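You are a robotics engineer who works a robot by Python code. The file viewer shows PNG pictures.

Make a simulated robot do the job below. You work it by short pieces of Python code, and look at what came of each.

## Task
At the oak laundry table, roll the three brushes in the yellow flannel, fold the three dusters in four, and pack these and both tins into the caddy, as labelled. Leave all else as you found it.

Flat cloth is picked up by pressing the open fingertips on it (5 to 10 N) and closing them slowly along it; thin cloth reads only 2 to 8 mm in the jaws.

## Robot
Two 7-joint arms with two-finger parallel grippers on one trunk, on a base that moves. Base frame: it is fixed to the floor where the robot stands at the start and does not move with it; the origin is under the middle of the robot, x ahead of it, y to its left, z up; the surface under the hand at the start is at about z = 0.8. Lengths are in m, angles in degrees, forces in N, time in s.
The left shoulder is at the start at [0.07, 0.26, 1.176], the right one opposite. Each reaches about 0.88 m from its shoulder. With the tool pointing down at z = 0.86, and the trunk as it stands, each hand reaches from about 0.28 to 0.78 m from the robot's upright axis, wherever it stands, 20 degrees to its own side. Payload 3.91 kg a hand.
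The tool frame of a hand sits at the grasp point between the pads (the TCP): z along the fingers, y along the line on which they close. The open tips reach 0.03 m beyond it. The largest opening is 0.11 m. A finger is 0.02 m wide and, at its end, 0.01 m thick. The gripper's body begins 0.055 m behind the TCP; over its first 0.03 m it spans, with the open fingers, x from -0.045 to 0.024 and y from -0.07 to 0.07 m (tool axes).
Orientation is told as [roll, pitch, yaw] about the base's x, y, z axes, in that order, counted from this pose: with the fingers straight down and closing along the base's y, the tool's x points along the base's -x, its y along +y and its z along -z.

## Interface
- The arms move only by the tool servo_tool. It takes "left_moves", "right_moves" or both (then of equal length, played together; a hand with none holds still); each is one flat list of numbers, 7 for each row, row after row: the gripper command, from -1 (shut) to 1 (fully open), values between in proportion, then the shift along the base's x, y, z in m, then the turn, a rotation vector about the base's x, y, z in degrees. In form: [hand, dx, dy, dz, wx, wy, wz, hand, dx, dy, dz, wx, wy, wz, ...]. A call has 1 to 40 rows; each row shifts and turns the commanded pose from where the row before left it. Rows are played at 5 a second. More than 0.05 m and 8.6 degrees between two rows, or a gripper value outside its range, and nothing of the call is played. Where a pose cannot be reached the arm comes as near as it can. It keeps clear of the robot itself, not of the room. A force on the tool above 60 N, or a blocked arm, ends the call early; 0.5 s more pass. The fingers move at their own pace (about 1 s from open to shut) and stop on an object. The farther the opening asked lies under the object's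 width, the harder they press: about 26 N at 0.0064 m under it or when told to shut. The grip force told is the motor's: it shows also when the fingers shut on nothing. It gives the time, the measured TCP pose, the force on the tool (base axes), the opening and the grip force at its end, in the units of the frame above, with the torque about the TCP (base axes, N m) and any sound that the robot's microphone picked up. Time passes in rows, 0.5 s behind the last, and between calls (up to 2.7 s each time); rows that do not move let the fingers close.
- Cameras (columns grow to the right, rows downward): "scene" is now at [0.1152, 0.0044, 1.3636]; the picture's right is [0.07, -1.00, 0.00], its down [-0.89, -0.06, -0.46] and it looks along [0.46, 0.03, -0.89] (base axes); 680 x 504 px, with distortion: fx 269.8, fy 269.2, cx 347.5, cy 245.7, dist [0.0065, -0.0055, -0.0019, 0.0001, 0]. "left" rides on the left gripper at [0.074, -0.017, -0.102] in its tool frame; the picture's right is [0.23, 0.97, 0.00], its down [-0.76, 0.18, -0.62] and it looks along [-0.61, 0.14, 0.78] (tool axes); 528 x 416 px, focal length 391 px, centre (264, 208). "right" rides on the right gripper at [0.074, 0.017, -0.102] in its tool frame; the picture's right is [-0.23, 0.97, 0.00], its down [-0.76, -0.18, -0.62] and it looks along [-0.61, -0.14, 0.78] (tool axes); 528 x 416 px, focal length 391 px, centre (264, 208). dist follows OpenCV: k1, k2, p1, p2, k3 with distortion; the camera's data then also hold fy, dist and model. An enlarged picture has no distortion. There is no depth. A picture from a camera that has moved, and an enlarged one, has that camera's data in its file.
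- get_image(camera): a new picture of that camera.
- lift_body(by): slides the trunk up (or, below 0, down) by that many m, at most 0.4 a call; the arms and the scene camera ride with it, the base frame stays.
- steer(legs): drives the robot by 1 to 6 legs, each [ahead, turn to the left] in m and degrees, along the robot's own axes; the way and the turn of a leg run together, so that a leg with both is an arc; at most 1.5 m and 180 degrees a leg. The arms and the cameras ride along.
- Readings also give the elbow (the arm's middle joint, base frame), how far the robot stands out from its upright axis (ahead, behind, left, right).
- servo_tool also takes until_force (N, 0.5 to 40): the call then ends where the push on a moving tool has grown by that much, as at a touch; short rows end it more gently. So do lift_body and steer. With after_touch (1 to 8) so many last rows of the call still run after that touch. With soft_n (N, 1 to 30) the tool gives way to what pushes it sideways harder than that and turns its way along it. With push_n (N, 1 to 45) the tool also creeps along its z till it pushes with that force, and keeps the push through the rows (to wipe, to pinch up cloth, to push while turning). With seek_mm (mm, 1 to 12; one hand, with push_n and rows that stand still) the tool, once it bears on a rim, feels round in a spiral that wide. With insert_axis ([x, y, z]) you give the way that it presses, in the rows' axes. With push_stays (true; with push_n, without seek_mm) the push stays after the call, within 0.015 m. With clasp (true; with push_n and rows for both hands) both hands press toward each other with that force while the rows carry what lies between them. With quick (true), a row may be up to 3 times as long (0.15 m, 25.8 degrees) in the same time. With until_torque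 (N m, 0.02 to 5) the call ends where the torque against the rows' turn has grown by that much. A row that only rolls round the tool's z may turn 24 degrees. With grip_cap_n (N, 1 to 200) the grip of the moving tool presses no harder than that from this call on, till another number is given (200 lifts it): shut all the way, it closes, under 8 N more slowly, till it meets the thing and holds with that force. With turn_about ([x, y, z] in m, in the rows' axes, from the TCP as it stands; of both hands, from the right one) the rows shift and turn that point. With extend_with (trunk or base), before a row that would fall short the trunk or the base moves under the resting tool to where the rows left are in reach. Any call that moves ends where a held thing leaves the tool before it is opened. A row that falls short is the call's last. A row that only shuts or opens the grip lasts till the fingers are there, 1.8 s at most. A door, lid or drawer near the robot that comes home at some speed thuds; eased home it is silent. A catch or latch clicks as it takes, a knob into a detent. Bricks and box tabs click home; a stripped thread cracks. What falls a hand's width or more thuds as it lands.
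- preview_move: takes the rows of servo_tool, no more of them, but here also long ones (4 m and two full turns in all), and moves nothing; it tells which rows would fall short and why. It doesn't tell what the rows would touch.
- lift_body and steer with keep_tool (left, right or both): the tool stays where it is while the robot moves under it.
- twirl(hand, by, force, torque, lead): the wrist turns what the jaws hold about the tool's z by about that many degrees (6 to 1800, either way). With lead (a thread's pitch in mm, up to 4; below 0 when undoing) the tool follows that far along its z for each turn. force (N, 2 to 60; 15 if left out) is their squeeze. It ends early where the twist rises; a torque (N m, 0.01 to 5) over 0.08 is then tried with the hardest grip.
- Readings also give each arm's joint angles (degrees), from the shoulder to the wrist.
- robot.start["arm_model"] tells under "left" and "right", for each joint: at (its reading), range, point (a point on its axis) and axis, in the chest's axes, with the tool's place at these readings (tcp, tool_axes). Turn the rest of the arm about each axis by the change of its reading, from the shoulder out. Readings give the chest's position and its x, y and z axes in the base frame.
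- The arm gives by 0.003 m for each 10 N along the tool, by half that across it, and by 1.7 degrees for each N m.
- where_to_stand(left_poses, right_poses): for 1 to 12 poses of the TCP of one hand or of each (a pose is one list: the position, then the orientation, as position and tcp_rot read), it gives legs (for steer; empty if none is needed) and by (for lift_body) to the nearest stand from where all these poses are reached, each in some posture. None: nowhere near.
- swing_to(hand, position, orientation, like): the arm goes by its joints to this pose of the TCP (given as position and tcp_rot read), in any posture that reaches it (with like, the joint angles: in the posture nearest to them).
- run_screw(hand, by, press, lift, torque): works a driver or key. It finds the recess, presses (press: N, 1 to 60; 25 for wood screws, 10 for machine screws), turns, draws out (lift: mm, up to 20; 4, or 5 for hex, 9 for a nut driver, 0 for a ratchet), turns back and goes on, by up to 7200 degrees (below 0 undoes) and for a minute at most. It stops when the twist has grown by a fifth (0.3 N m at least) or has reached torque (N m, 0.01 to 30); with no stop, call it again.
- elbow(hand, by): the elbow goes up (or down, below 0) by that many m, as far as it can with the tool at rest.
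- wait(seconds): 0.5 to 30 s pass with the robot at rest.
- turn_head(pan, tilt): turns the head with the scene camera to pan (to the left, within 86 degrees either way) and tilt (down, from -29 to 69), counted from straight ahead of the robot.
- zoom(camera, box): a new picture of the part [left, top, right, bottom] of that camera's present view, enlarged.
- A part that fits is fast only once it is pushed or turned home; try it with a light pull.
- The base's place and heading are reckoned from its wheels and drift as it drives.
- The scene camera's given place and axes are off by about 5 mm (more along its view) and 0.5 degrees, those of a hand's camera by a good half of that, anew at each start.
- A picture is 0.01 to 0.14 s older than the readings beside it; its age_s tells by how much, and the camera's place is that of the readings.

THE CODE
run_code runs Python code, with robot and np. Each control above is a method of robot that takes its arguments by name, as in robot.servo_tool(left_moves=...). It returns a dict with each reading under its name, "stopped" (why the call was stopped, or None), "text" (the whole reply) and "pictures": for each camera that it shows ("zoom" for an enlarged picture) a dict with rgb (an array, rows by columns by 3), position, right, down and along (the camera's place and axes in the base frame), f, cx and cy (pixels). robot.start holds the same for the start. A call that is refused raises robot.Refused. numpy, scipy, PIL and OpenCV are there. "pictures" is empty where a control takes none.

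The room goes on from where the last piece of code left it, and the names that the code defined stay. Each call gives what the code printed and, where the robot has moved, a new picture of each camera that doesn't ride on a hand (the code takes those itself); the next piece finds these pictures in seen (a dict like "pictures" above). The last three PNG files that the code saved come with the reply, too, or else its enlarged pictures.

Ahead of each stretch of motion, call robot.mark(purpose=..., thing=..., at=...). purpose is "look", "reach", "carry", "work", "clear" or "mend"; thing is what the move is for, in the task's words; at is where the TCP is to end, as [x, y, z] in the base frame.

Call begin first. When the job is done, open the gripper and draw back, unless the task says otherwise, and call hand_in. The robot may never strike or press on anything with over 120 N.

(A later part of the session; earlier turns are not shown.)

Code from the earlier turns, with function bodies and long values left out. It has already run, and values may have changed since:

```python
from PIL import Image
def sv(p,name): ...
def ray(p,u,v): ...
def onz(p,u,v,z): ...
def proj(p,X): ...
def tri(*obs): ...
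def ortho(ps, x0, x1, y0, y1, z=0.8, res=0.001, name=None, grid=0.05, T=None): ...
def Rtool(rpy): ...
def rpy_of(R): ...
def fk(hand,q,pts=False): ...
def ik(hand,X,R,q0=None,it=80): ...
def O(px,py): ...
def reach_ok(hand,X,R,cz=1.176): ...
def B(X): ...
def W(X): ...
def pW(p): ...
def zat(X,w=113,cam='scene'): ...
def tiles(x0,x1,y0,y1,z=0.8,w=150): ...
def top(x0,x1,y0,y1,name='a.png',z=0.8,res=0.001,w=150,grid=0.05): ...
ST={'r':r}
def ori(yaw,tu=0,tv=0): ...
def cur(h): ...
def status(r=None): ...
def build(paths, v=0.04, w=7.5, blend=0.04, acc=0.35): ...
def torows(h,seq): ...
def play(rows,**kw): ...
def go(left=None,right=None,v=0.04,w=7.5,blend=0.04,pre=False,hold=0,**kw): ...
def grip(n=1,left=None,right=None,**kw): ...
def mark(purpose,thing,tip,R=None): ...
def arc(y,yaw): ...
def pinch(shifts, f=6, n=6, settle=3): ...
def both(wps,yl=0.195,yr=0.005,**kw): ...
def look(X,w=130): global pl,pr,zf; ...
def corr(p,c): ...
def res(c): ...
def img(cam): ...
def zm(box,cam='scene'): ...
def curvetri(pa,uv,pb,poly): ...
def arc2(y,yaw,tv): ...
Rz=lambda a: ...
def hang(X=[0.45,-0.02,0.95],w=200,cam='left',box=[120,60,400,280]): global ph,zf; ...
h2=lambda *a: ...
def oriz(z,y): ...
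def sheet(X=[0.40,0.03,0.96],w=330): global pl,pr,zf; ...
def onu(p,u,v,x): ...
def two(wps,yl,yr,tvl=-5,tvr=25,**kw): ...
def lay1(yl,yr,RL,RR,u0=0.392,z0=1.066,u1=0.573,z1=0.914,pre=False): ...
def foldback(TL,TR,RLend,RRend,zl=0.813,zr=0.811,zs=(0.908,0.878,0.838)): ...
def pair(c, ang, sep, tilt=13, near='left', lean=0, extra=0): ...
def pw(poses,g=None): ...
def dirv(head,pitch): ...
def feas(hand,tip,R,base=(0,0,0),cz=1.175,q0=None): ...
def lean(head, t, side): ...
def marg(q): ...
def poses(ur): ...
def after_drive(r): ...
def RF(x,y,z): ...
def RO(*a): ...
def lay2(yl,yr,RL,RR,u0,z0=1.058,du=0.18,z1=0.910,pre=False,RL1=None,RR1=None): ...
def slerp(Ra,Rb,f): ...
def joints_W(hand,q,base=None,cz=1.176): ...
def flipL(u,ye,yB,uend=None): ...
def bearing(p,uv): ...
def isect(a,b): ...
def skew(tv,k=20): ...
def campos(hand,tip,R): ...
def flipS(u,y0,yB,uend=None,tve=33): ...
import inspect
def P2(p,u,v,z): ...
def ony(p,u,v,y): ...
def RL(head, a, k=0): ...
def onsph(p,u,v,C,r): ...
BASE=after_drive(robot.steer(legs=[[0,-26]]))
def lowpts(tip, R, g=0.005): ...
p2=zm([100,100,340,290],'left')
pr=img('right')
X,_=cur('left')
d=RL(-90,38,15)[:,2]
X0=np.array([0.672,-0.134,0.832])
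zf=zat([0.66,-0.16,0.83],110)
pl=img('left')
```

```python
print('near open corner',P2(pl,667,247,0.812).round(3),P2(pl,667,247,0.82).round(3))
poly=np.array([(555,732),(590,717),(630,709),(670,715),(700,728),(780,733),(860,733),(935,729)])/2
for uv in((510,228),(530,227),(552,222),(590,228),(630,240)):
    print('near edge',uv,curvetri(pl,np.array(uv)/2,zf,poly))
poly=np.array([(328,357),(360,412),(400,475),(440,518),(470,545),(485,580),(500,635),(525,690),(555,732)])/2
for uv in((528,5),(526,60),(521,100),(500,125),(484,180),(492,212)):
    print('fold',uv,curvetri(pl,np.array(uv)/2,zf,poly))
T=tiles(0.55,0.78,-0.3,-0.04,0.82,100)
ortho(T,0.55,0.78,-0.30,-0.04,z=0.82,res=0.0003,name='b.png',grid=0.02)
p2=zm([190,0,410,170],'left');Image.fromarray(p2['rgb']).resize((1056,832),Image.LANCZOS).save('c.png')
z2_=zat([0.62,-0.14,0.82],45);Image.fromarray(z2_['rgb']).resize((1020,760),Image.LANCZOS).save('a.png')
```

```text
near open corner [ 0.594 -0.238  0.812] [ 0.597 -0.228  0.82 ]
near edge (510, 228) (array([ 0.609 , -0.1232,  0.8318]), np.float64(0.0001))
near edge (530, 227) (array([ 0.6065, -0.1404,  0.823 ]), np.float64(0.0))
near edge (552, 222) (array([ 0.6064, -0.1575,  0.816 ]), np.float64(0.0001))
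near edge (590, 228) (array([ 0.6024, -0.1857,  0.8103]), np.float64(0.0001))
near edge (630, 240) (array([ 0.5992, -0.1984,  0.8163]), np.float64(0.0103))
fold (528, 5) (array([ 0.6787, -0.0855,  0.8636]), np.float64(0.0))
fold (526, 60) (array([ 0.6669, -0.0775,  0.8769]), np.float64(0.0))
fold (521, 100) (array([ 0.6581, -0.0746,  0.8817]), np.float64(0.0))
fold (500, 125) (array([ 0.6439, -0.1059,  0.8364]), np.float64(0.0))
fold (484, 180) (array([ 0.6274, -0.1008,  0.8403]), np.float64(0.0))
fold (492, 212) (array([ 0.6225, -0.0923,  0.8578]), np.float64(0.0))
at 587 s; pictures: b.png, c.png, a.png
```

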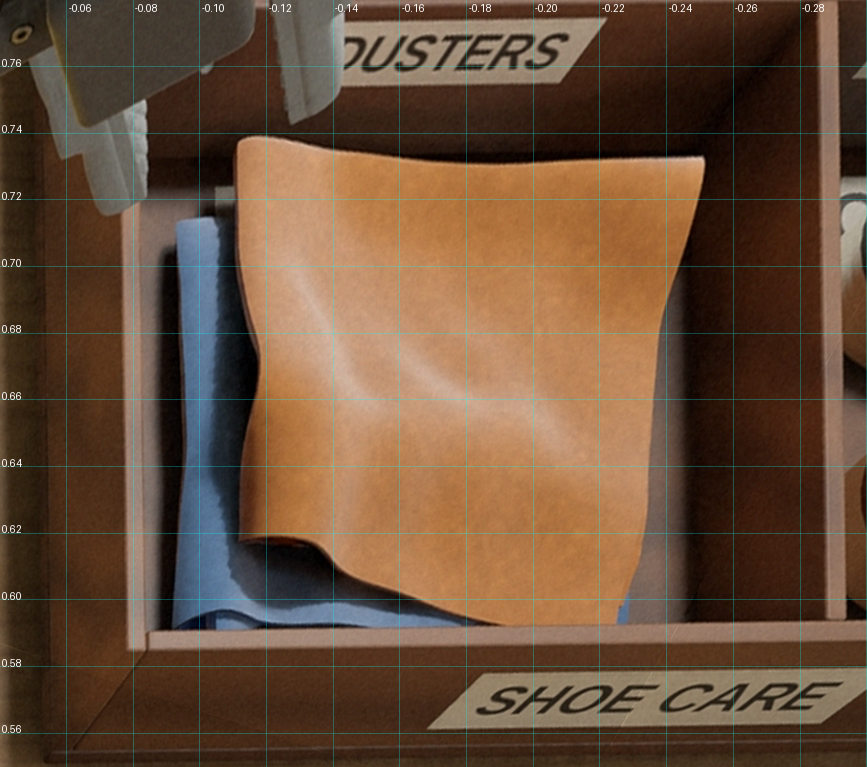

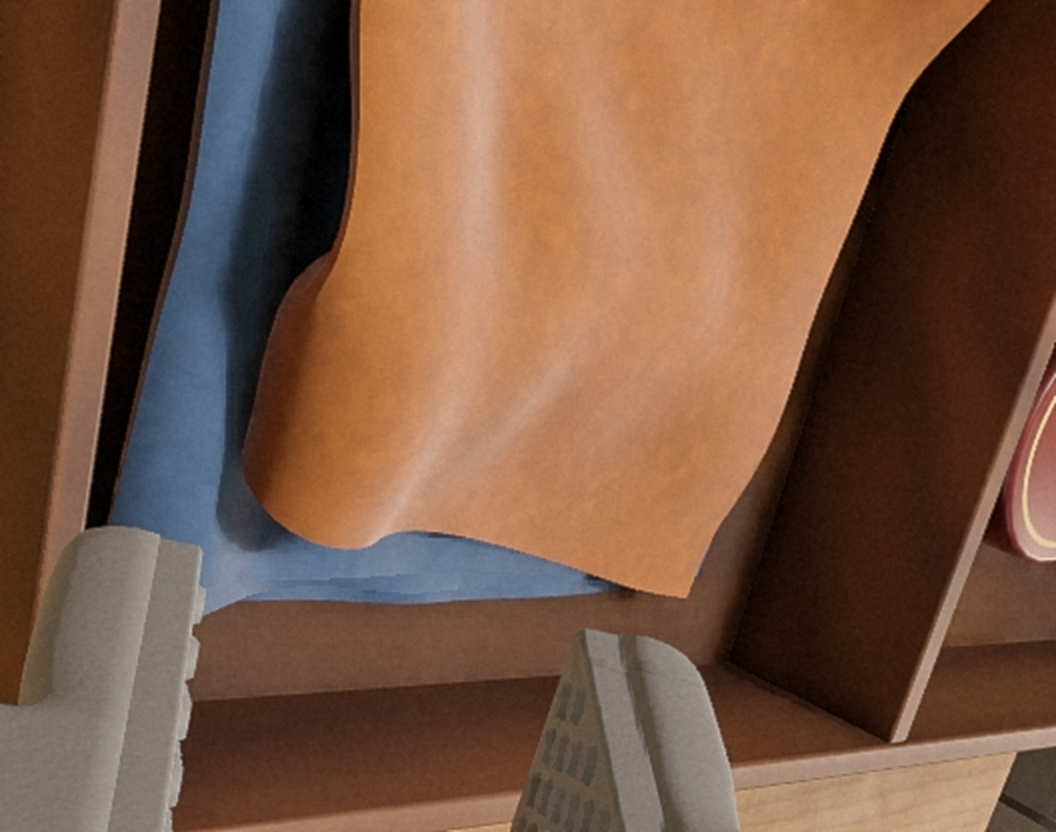

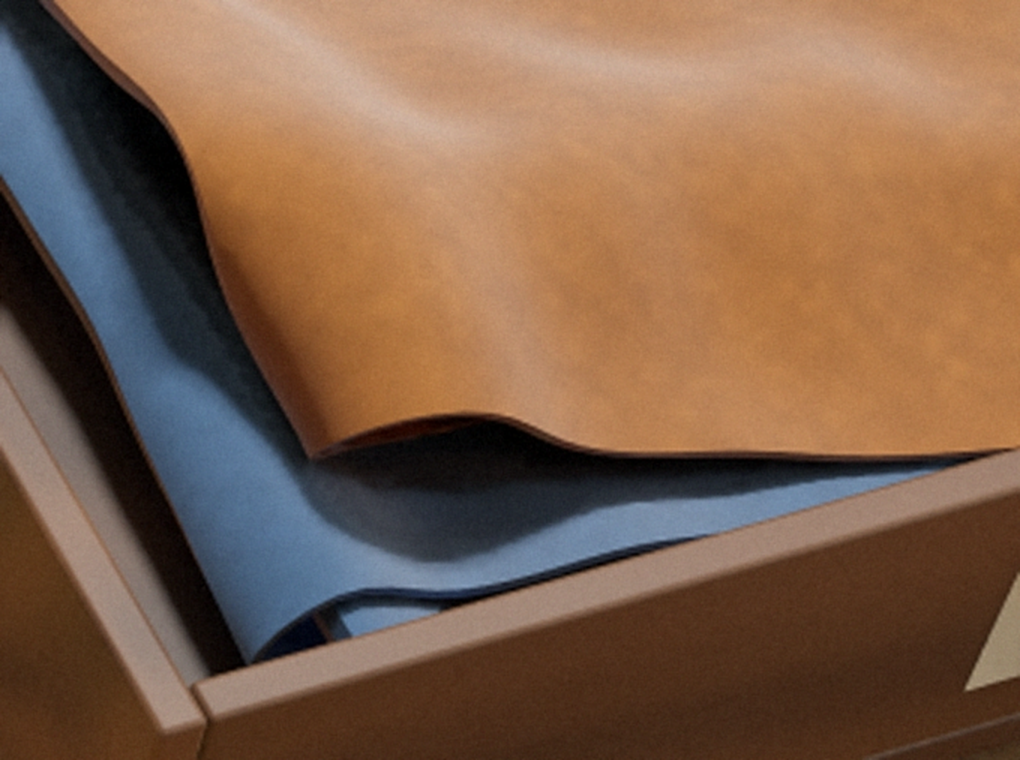

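```python
s=img('scene')
for nm,uv in dict(leg=(654,301),cab=(630,250),tableleg=(451,310)).items():print(nm,np.array(onz(s,*uv,0)).round(3))
print('corner',np.array(onz(s,583,236,0.8)).round(3))
zq=zm([520,170,680,345]);sv(zq,'a.png')
T=tiles(0.30,0.56,-0.50,-0.26,0.8,90)
ortho(T,0.30,0.56,-0.50,-0.26,z=0.803,res=0.0003,name='b.png',grid=0.02)
def RR(head,a,k=0):
    # right hand, tool heading 'head' (90 = pointing +v), lean a, camera on the far side
    return Rz(head-90)@skew(a,k)
qR=ST['r']['right_joint angles']
for b in((0.09,0.10,0),(0.09,0.05,0),(0.09,0.0,0),(0.09,-0.05,0),(0.09,-0.05,-15),(0.09,0.0,10),(0.09,-0.1,-25),(0.05,-0.1,0)):
    q=qR;print(b)
    for nm,tip,R in [('pre',[0.42,-0.46,0.80],RR(90,80)),('pick',[0.42,-0.415,0.80],RR(90,80)),('start',[0.66,-0.03,0.965],RR(90,66)),('end',[0.66,-0.2,0.84],RR(90,38))]:
        q,e=feas('right',tip,R,b,1.176,q);print('  ',nm,q,e,marg(q),joints_W('right',q,b)[3].round(2))
```

```text
leg [ 0.072 -1.38   0.   ]
cab [ 0.345 -1.485  0.   ]
tableleg [ 0.358 -0.38   0.   ]
corner [ 0.322 -0.413  0.8  ]
(0.09, 0.1, 0)
   pre [  43.   68. -103.   39.    2.  111.  -57.] 0.0001 4 [ 0.27 -0.5   1.05]
   pick [  47.   73. -106.   57.    4.   98.  -54.] 0.0 17 [ 0.26 -0.51  1.08]
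   start [  96.   45. -119.   93.   -4.   39.  -18.] 0.0001 51 [ 0.45 -0.41  1.19]
   end [ 103.   45. -140.   83.  -20.   40.  -36.] 0.0003 61 [ 0.44 -0.41  1.22]
(0.09, 0.05, 0)
   pre [  46.   73. -105.   58.    8.   97.  -51.] 0.0 18 [ 0.25 -0.56  1.07]
   pick [  52.   75. -112.   70.   11.   88.  -48.] 0.0001 27 [ 0.25 -0.57  1.09]
   start [  95.   40. -118.   94.   -3.   34.  -15.] 0.0 50 [ 0.47 -0.43  1.19]
   end [ 102.   42. -137.   87.  -19.   35.  -31.] 0.0002 57 [ 0.45 -0.45  1.22]
(0.09, 0.0, 0)
   pre [  52.   75. -113.   71.   16.   87.  -44.] 0.0 28 [ 0.25 -0.62  1.09]
   pick [  60.   75. -124.   80.   18.   78.  -44.] 0.0 37 [ 0.26 -0.62  1.1 ]
   start [  95.   35. -118.   94.   -1.   29.  -12.] 0.0 50 [ 0.49 -0.45  1.19]
   end [ 102.   37. -137.   90.  -16.   30.  -26.] 0.0001 54 [ 0.47 -0.47  1.22]
(0.09, -0.05, 0)
   pre [  61.   75. -124.   81.   16.   77.  -46.] 0.0 38 [ 0.26 -0.67  1.1 ]
   pick [  65.   74. -129.   89.   15.   69.  -48.] 0.0001 46 [ 0.27 -0.67  1.1 ]
   start [  92.   29. -114.   93.   -4.   24.  -11.] 0.0 51 [ 0.5  -0.47  1.18]
   end [  99.   33. -131.   91.  -19.   25.  -23.] 0.0 53 [ 0.49 -0.5   1.21]
(0.09, -0.05, -15)
   pre [  68.   52. -135.   67.   48.   79.  -14.] 0.0 36 [ 0.23 -0.65  1.06]
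   pick [  74.   49. -146.   76.   47.   69.  -19.] 0.0 37 [ 0.25 -0.65  1.08]
   start [  95.    4. -124.   73.   11.   36.   -0.] 0.0001 27 [ 0.46 -0.42  1.19]
   end [ 100.    6. -144.   72.    1.   38.  -10.] 0.0001 29 [ 0.45 -0.44  1.22]
(0.09, 0.0, 10)
   pre [-10.  78. -59.  66.  53.  91. -16.] 0.0001 24 [ 0.26 -0.6   1.07]
   pick [  26.   82. -105.   78.   52.   78.  -25.] 0.0001 32 [ 0.3 -0.6  1.1]
   start [  92.   52. -112.  105.   -8.   23.  -16.] 0.0 39 [ 0.5  -0.48  1.17]
   end [  99.   57. -127.   99.  -29.   23.  -32.] 0.0003 45 [ 0.48 -0.5   1.19]
(0.09, -0.1, -25)
   pre [  72.   36. -138.   67.   43.   74.  -15.] 0.0 41 [ 0.22 -0.68  1.06]
   pick [  76.   33. -145.   75.   44.   64.  -17.] 0.0001 40 [ 0.24 -0.67  1.07]
   start [  91.  -17. -128.   52.   20.   44.   10.] 0.0 6 [ 0.42 -0.39  1.16]
   end [  96.  -13. -146.   55.    7.   46.   -1.] 0.0 10 [ 0.42 -0.43  1.19]
(0.05, -0.1, 0)
   pre [  63.   71. -122.   84.   14.   70.  -44.] 0.0003 45 [ 0.24 -0.71  1.09]
   pick [  64.   69. -124.   91.   13.   62.  -45.] 0.0001 53 [ 0.26 -0.7   1.09]
   start [  89.   20. -109.   80.   -7.   28.  -11.] 0.0 43 [ 0.49 -0.46  1.16]
   end [  96.   25. -127.   80.  -21.   29.  -21.] 0.0 48 [ 0.47 -0.5   1.19]
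at 587 s; pictures: a.png, b.png
```

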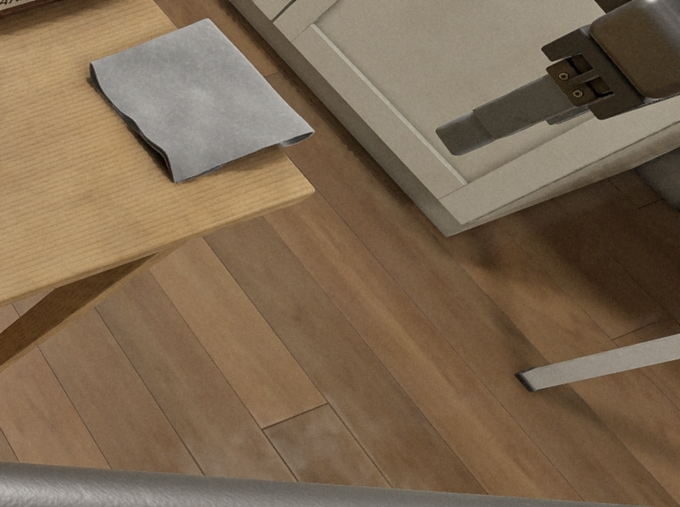

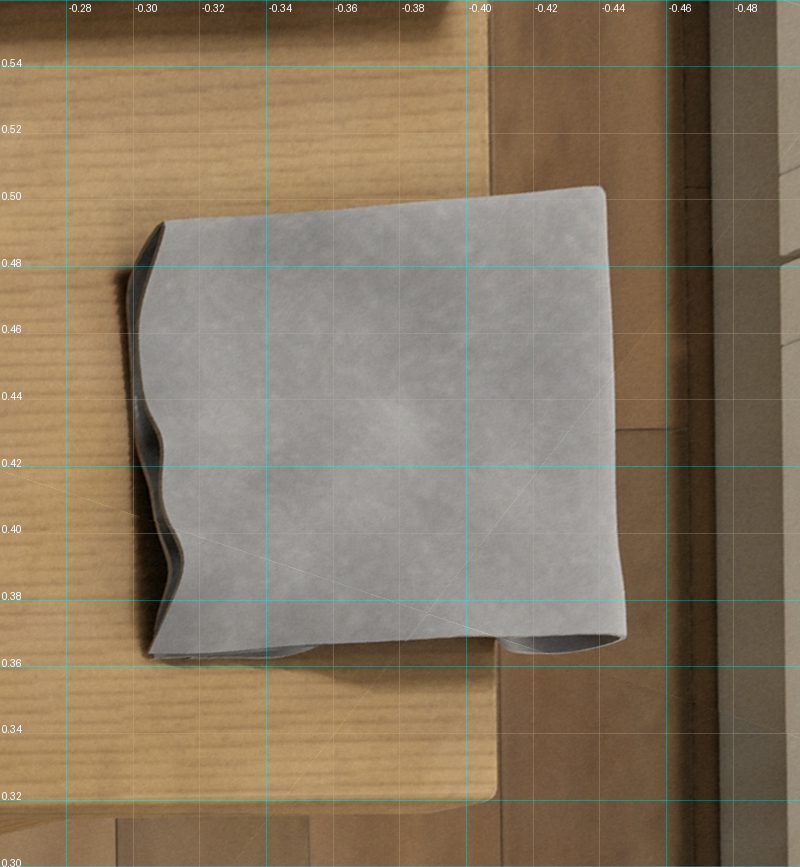

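```python
robot.mark(purpose='look',thing='floor on the way to the grey duster',at=[float(x) for x in ST['r']['right_position']])
r=robot.turn_head(pan=-86,tilt=45);ST['r']=r
s=img('scene');Image.fromarray(s['rgb']).resize((1360,1008),Image.LANCZOS).save('a.png')
for Pq in([-0.6,0.1,0],[-0.6,-0.2,0],[-0.6,-0.5,0],[-0.6,0.1,1.1],[-0.6,-0.3,1.1],[0.1,-0.7,0]):print(Pq,proj(s,Pq)*2)
```

```text
[-0.6, 0.1, 0] [[1008.731   856.5629]]
[-0.6, -0.2, 0] [[926.047 723.467]]
[-0.6, -0.5, 0] [[864.5645 624.4786]]
[-0.6, 0.1, 1.1] [[1601.7939  502.6709]]
[-0.6, -0.3, 1.1] [[1144.6621  278.3131]]
[0.1, -0.7, 0] [[613.4045 632.6667]]
at 589 s; pictures: scene, a.png
```

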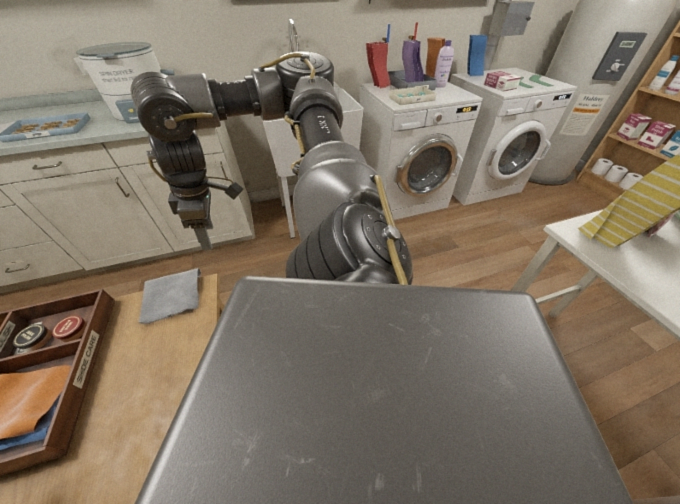

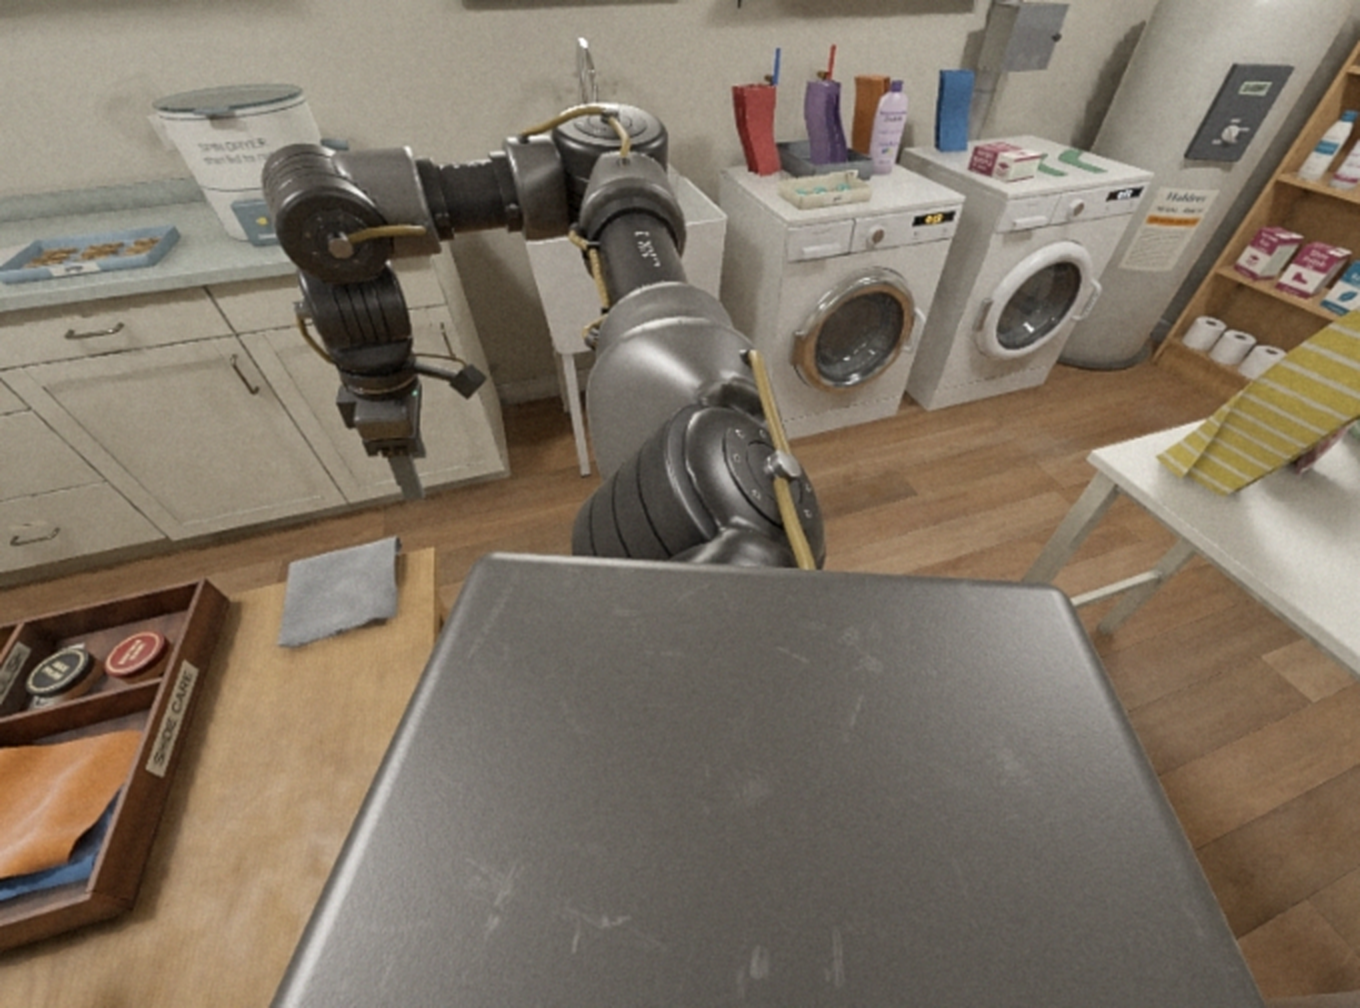

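```python
for zz in(0.7,0.75,0.8):
    print(zz,[P2(s,*uv,zz).round(2).tolist() for uv in((1090,455),(1358,655),(1160,460),(1225,495))])
print('far leg foot',P2(s,1105,632,0).round(2))
print(ST['r']['right_elbow'],W(ST['r']['right_elbow']))
```

```text
0.7 [[-0.83, -0.36, 0.7], [-0.85, 0.08, 0.7], [-0.95, -0.31, 0.7], [-0.97, -0.2, 0.7]]
0.75 [[-0.77, -0.33, 0.75], [-0.78, 0.09, 0.75], [-0.87, -0.28, 0.75], [-0.89, -0.18, 0.75]]
0.8 [[-0.7, -0.29, 0.8], [-0.71, 0.09, 0.8], [-0.79, -0.24, 0.8], [-0.81, -0.15, 0.8]]
far leg foot [-1.24 -0.27  0.  ]
[-0.214, -0.359, 1.24] [ 0.0192 -0.3936  1.24  ]
at 589 s; pictures: none, as the robot has not moved
```

```python
mark('reach','grey duster',[0.43,-0.415,0.802],RR(90,80))
ST['r']=robot.turn_head(pan=-18,tilt=62.7)
Lp=[(RF(0.50,0.08,0.97),RO(200,10,-22),0.04),(RF(0.42,0.24,0.98),RO(200,10,-8),0.04)]
Rp_=[(RF(0.39,-0.48,0.95),RO(100,3,15),0.05),(RF(0.345,-0.45,0.93),Rz(BASE[2])@RR(90,35),0.05)]
go(left=Lp,right=Rp_,pre=True)
q=ST['r']['right_joint angles']
for tip,R,_ in Rp_:
    q,e=feas('right',tip,R,BASE,1.176,q);print(q,e,marg(q))
```

```text
23 rows: every row is in reach
[ 132.   81. -125.  114.  -82.   19.   23.] 0.0 2
[ 130.   90. -128.  112.  -78.   33.  -64.] 0.0001 6
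at 591 s; pictures: scene
```

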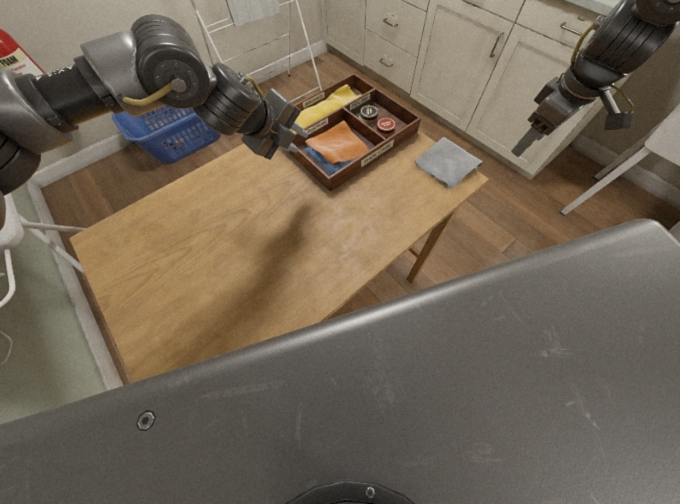

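```python
go(left=Lp,right=Rp_,w=8.3)
status()
BASE=after_drive(robot.steer(legs=[[0,-69],[0.25,0],[0,90]]))
status()
s=img('scene');Image.fromarray(s['rgb']).resize((1360,1008),Image.LANCZOS).save('a.png')
```

```text
t 595.5 stopped None chest z 1.1755
left tip [0.5679 0.3107 0.9804] rpy [ 11.    6.5 178.7] F [ 0.3  0.1 -0.4] gap 0.0393 grip 0.1 q [118.7, 45.6, -106.1, 138.8, -70.5, 6.3, 23.7]
right tip [ 0.2404 -0.3002  0.9305] rpy [-35.1   0.1 157.8] F [0.2 0.1 0.6] gap 0.0502 grip 0.0 q [128.9, 90.5, -126.2, 111.9, -77.9, 32.9, -64.0]
  > left joints allow a turn about the tool's z of: [190.0, -150.0]
  > right joints allow a turn about the tool's z of: [230.0, -100.0]
base [0.09  0.246 1.175] heading -39.6 stopped stopped in leg 1: the robot was blocked (the scanner: something stands in the base's way); the commanded pose is now the measured one
t 601.0 stopped stopped in leg 1: the robot was blocked (the scanner: something stands in the base's way); the commanded pose is now the measured one chest z 1.1755
left tip [0.5652 0.1626 0.9802] rpy [ 11.    6.5 161.1] F [ 0.4 -0.1 -0.4] gap 0.0393 grip 0.1 q [118.6, 45.5, -106.1, 138.7, -70.5, 6.3, 23.7]
right tip [ 0.0681 -0.3205  0.9305] rpy [-35.1  -0.1 140.1] F [ 0.3 -0.1  0.6] gap 0.0502 grip 0.0 q [128.8, 90.4, -126.3, 111.7, -77.9, 33.0, -64.0]
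  > stops so far: 1
  > stopped in leg 1: the robot was blocked (the scanner: something stands in the base's way); the commanded pose is now the measured one
at 601 s; pictures: scene, a.png
```

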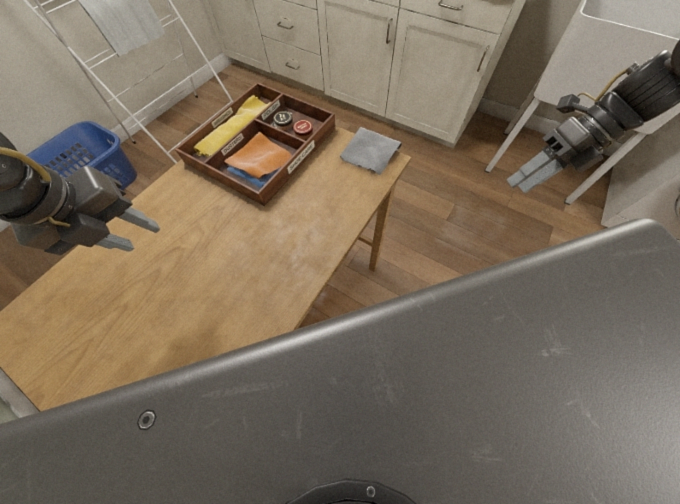

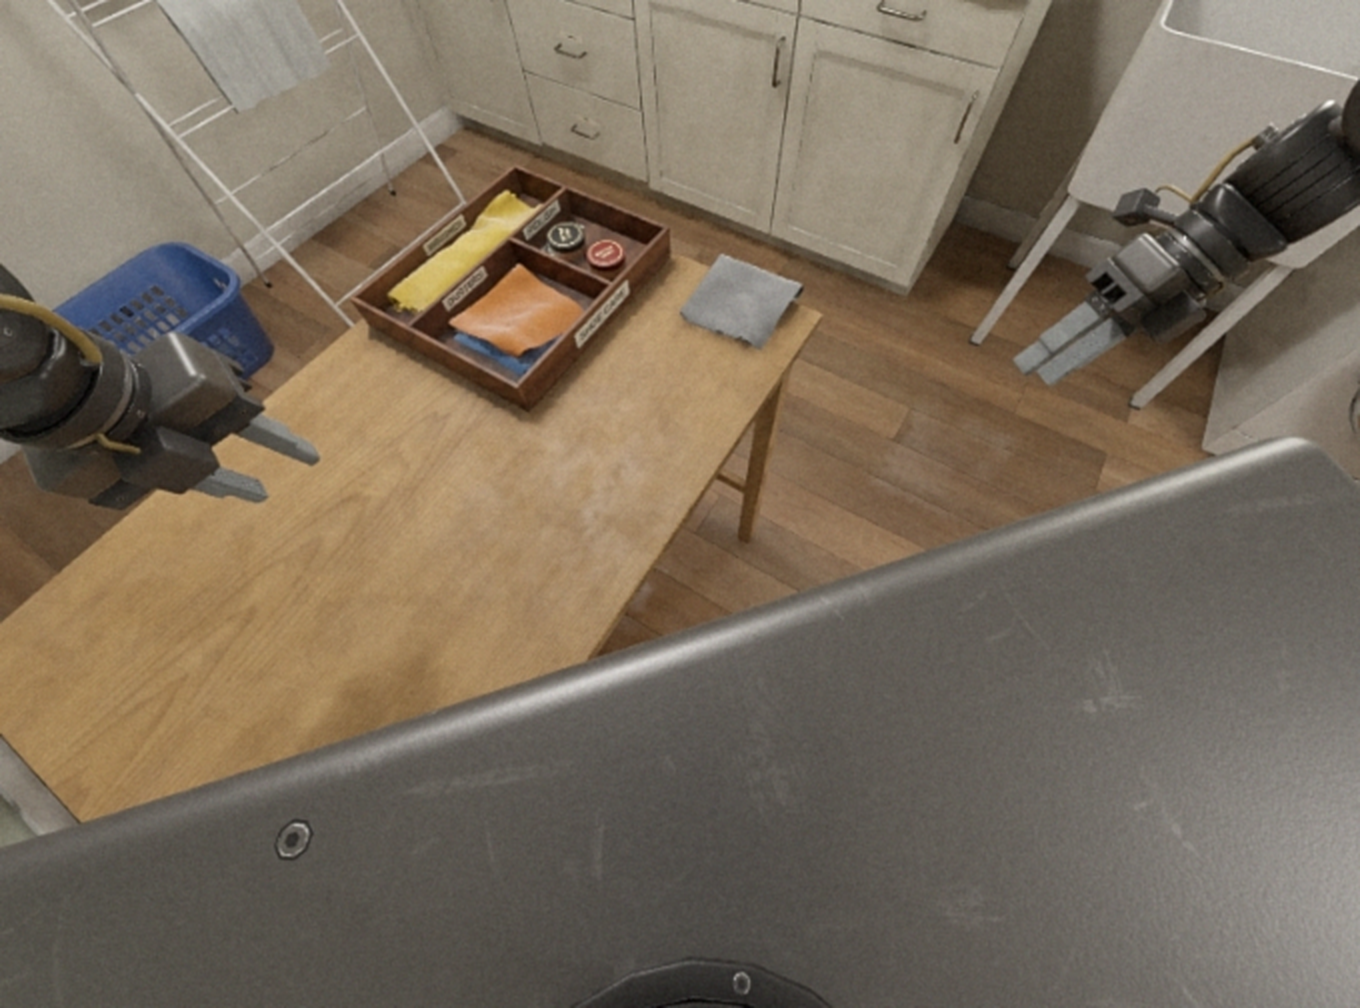

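```python
print(ST['r']['text'][-900:])
BASE=after_drive(robot.steer(legs=[[-0.08,0],[0,-43],[0.30,0],[0,82]]))
status()
s=img('scene');Image.fromarray(s['rgb']).resize((1360,1008),Image.LANCZOS).save('a.png')
```

```text
: [0.01, 0.05, -0.01]
left_finger_gap: 0.0393
left_grasp_force: 0.1
left_joint angles: [118.6, 45.5, -106.1, 138.7, -70.5, 6.3, 23.7]
left_elbow: [0.675, 0.195, 1.305]
right_position: [-0.1579, -0.3158, 0.955]
right_tcp_rot: [-35.1, -0.1, 120.1]
right_ft_force: [0.2, -0.2, 0.6]
right_torque: [-0.01, 0.07, 0.03]
right_finger_gap: 0.0502
right_grasp_force: 0.0
right_joint angles: [128.8, 90.4, -126.3, 111.7, -77.9, 33.0, -64.0]
right_elbow: [-0.43, -0.19, 1.175]
trunk travel left (down, up): [-0.686, 0.254]
robot x, y, heading: [0.0728, 0.2188, -59.6]
stands out: [0.48, 0.28, 0.58, 0.7]
chest position: [0.0712, 0.2181, 1.1755]
chest axes: [[0.5057, -0.8627, -0.0001], [0.8627, 0.5057, 0.0001], [0.0, -0.0002, 1.0]]
head pan, tilt: [-18.0, 62.7]
stops so far: 1
stopped in leg 1: the robot was blocked (the scanner: something stands in the base's way); the commanded pose is now the measured one
base [ 0.067 -0.004  1.175] heading -0.5 stopped None
t 609.3 stopped None chest z 1.1755
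left tip [0.4885 0.2315 0.9804] rpy [  11.     6.5 -159.8] F [ 0.3  0.4 -0.5] gap 0.0393 grip 0.0 q [118.6, 45.6, -106.0, 138.8, -70.6, 6.3, 23.7]
right tip [ 0.4082 -0.457   0.9304] rpy [-35.1  -0.1 179.3] F [ 0.1 -0.3  0.5] gap 0.0502 grip 0.0 q [128.5, 90.4, -126.0, 111.7, -77.9, 33.0, -63.9]
  > stops so far: 1
at 609 s; pictures: scene, a.png
```

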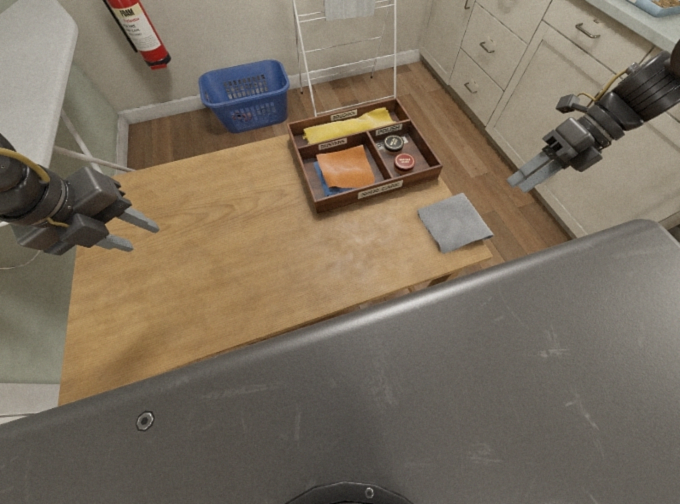

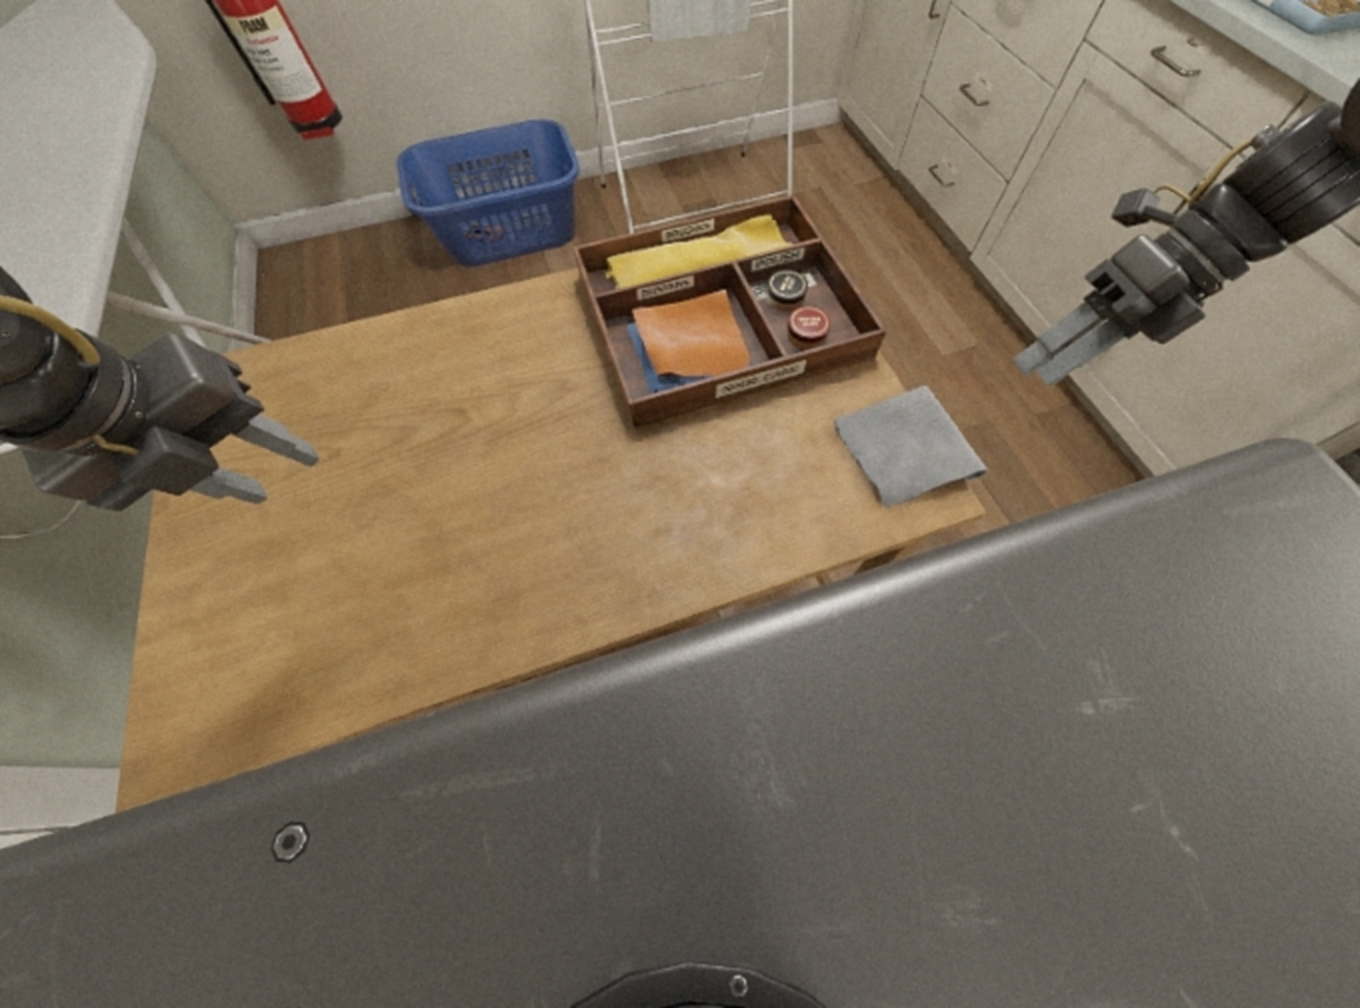

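```python
T=tiles(0.30,0.56,-0.50,-0.26,0.8,90)
ortho(T,0.30,0.56,-0.50,-0.26,z=0.802,res=0.0003,name='a.png',grid=0.02)
T=tiles(0.52,0.9,-0.45,0.0,0.83,120)
ortho(T,0.52,0.90,-0.45,0.0,z=0.848,res=0.0005,name='b.png')
zf=zat([0.66,-0.17,0.82],95);Image.fromarray(zf['rgb']).resize((1360,1014),Image.LANCZOS).save('c.png')
```

```text
at 609 s; pictures: a.png, b.png, c.png
```

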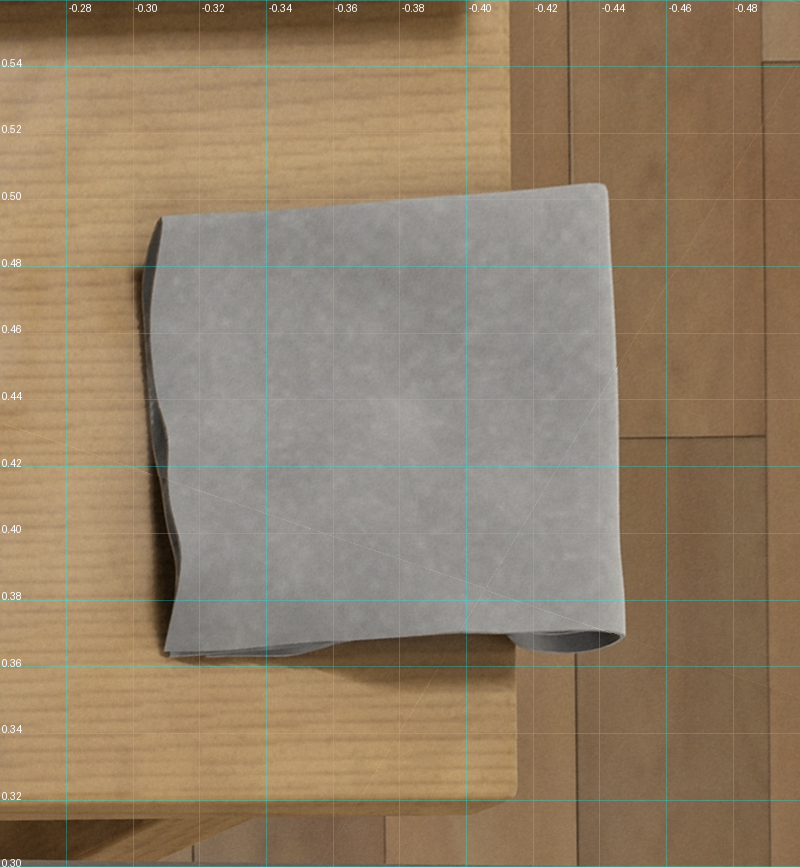

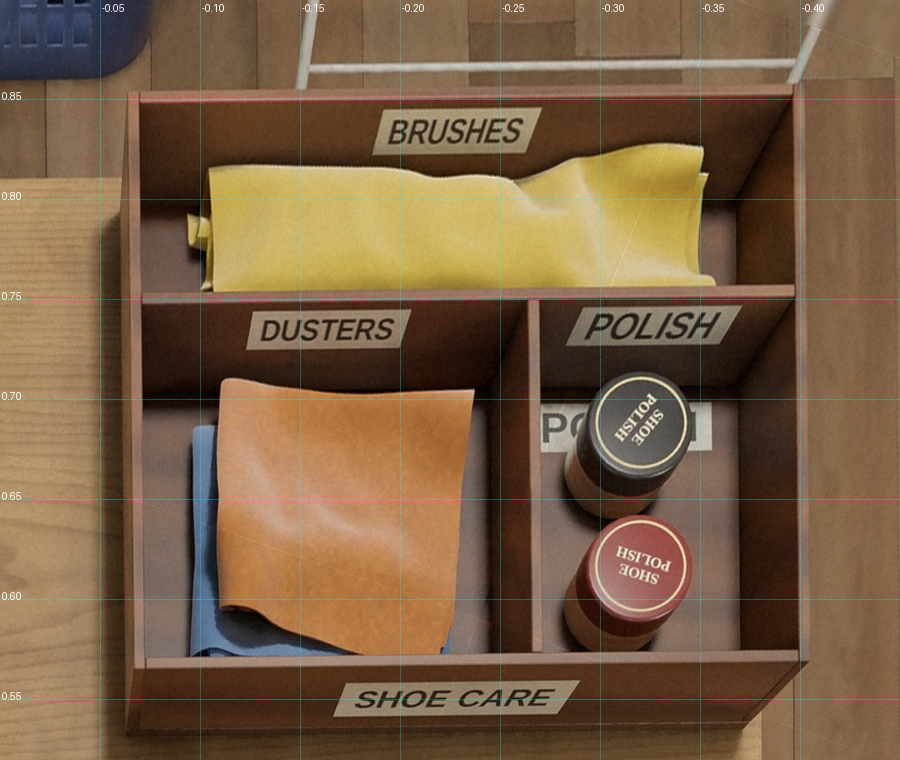

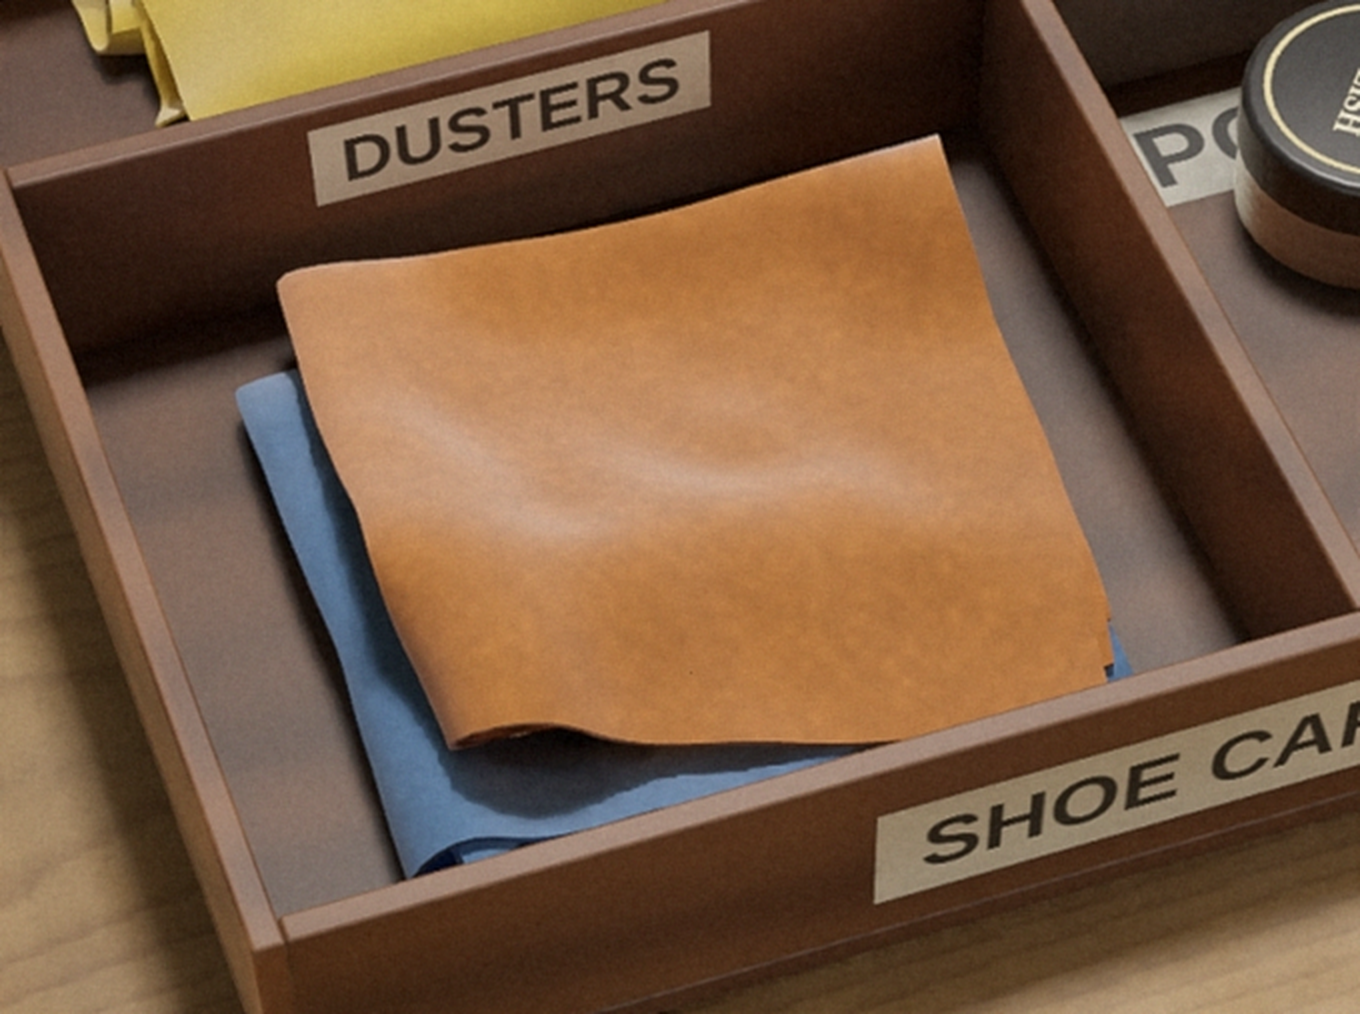

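```python
Rg=RR(92,81)
mark('reach','grey duster',[0.431,-0.4205,0.801],Rg)
pth=[([0.428,-0.478,0.85],RR(92,68),0.052,0.03),([0.432,-0.466,0.801],Rg,0.052,0.02)]
go(right=pth+[([0.431,-0.4205,0.801],Rg,0.05),([0.431,-0.42,0.84],RR(92,79),0),([0.44,-0.385,0.91],RR(92,70),0),([0.47,-0.33,0.975],RR(91,66),0),([0.655,-0.02,0.972],RR(90,68),0),([0.655,-0.03,0.94],RR(90,68),0),([0.655,-0.195,0.84],RR(90,43),0)],pre=True)
go(right=pth,blend=0.02)
status()
if not ST['r']['stopped'] and np.linalg.norm(cur('right')[0]-pth[-1][0])<0.003:
    go(right=[([0.431,-0.4207,0.801],Rg,0.05,0.012)],until_force=4);status()
pr=img('right');Image.fromarray(pr['rgb']).resize((1056,832),Image.LANCZOS).save('b.png')
sv(zat([0.43,-0.42,0.8],110),'a.png')
```

```text
29 rows: every row is in reach
t 611.5 stopped None chest z 1.1752
left tip [0.4891 0.2314 0.9803] rpy [  11.     6.5 -159.9] F [ 0.4  0.4 -0.2] gap 0.0393 grip 0.0 q [118.6, 45.6, -106.0, 138.8, -70.6, 6.4, 23.7]
right tip [ 0.4321 -0.4666  0.8011] rpy [ -80.9    0.1 -178. ] F [-0.3 -0.   0.4] gap 0.0502 grip 0.1 q [61.3, 66.8, -114.5, 60.3, -30.0, 93.3, -81.1]
  > right joints allow a turn about the tool's z of: [230.0, -170.0]
  > stops so far: 1
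t 613.8 stopped None chest z 1.1752
left tip [0.4889 0.2314 0.9803] rpy [  11.     6.5 -159.9] F [ 0.3  0.3 -0.3] gap 0.0393 grip 0.0 q [118.6, 45.6, -106.0, 138.8, -70.6, 6.4, 23.7]
right tip [ 0.4301 -0.4203  0.8008] rpy [ -80.8    0.  -178. ] F [-0.7 -0.5  0.4] gap 0.0502 grip 0.1 q [55.2, 69.5, -101.9, 71.4, -32.9, 82.4, -78.9]
  > right joints allow a turn about the tool's z of: [300.0, -190.0]
  > stops so far: 1
at 614 s; pictures: scene, b.png, a.png
```

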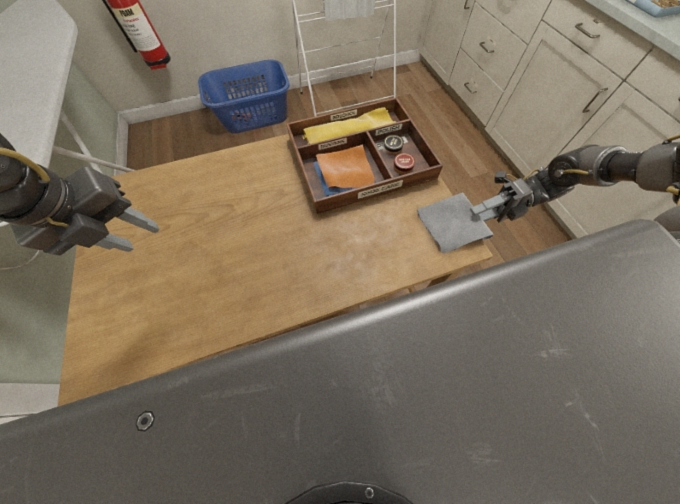

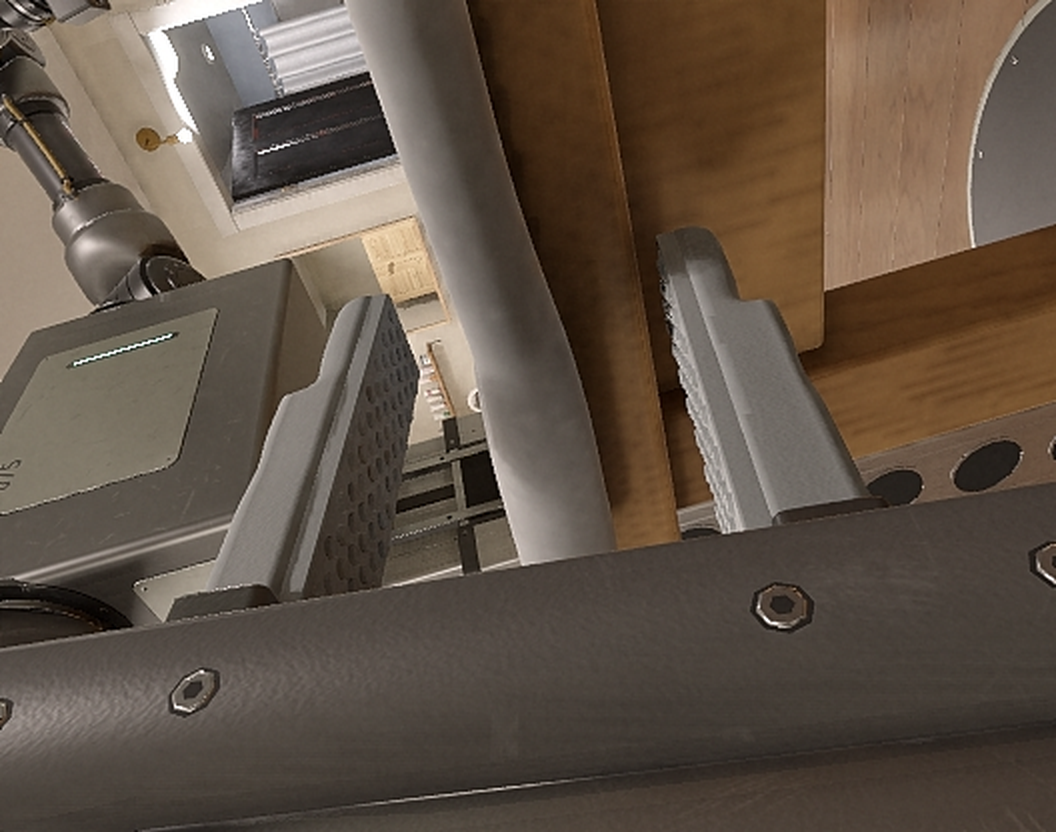

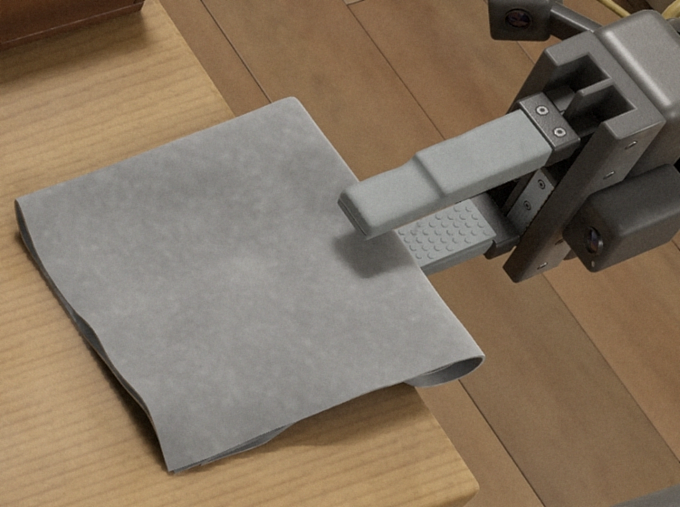

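```python
grip(4,right=0.0,grip_cap_n=200)
status()
g=ST['r']['right_finger_gap']
if 0.003<g<0.012:
    mark('carry','grey duster',[0.652,-0.197,0.84],RR(90,43))
    go(right=[([0.431,-0.42,0.84],RR(92,79),0.0,0.014),([0.433,-0.385,0.91],RR(92,70),0.0,0.02),([0.46,-0.31,0.975],RR(91,66),0.0,0.026),([0.60,-0.06,0.978],RR(90,66),0.0,0.034),([0.652,-0.02,0.955],RR(90,66),0.0,0.022)],blend=0.04)
    status()
```

```text
t 615.1 stopped None chest z 1.1752
left tip [0.4889 0.2314 0.9803] rpy [  11.     6.5 -159.9] F [ 0.3  0.3 -0.2] gap 0.0393 grip 0.0 q [118.6, 45.6, -106.0, 138.8, -70.6, 6.4, 23.7]
right tip [ 0.4304 -0.4206  0.8013] rpy [ -80.8    0.  -178. ] F [-0.6 -0.1  0.5] gap 0.0091 grip 25.9 q [55.3, 69.5, -102.0, 71.4, -33.0, 82.5, -78.8]
  > right joints allow a turn about the tool's z of: [300.0, -190.0]
  > stops so far: 1
t 620.6 stopped None chest z 1.1748
left tip [0.4889 0.2314 0.9804] rpy [  11.     6.5 -159.9] F [ 0.2  0.2 -0.4] gap 0.0393 grip 0.1 q [118.7, 45.6, -106.0, 138.8, -70.6, 6.5, 23.7]
right tip [ 0.6524 -0.0193  0.9542] rpy [-66.2  -0.1 180. ] F [-0.  -0.2  0.3] gap 0.0093 grip 26.0 q [75.6, 32.6, -82.1, 87.2, -34.2, 26.8, -28.6]
  > right joints allow a turn about the tool's z of: [220.0, -170.0]
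  > stops so far: 1
at 621 s; pictures: scene
```

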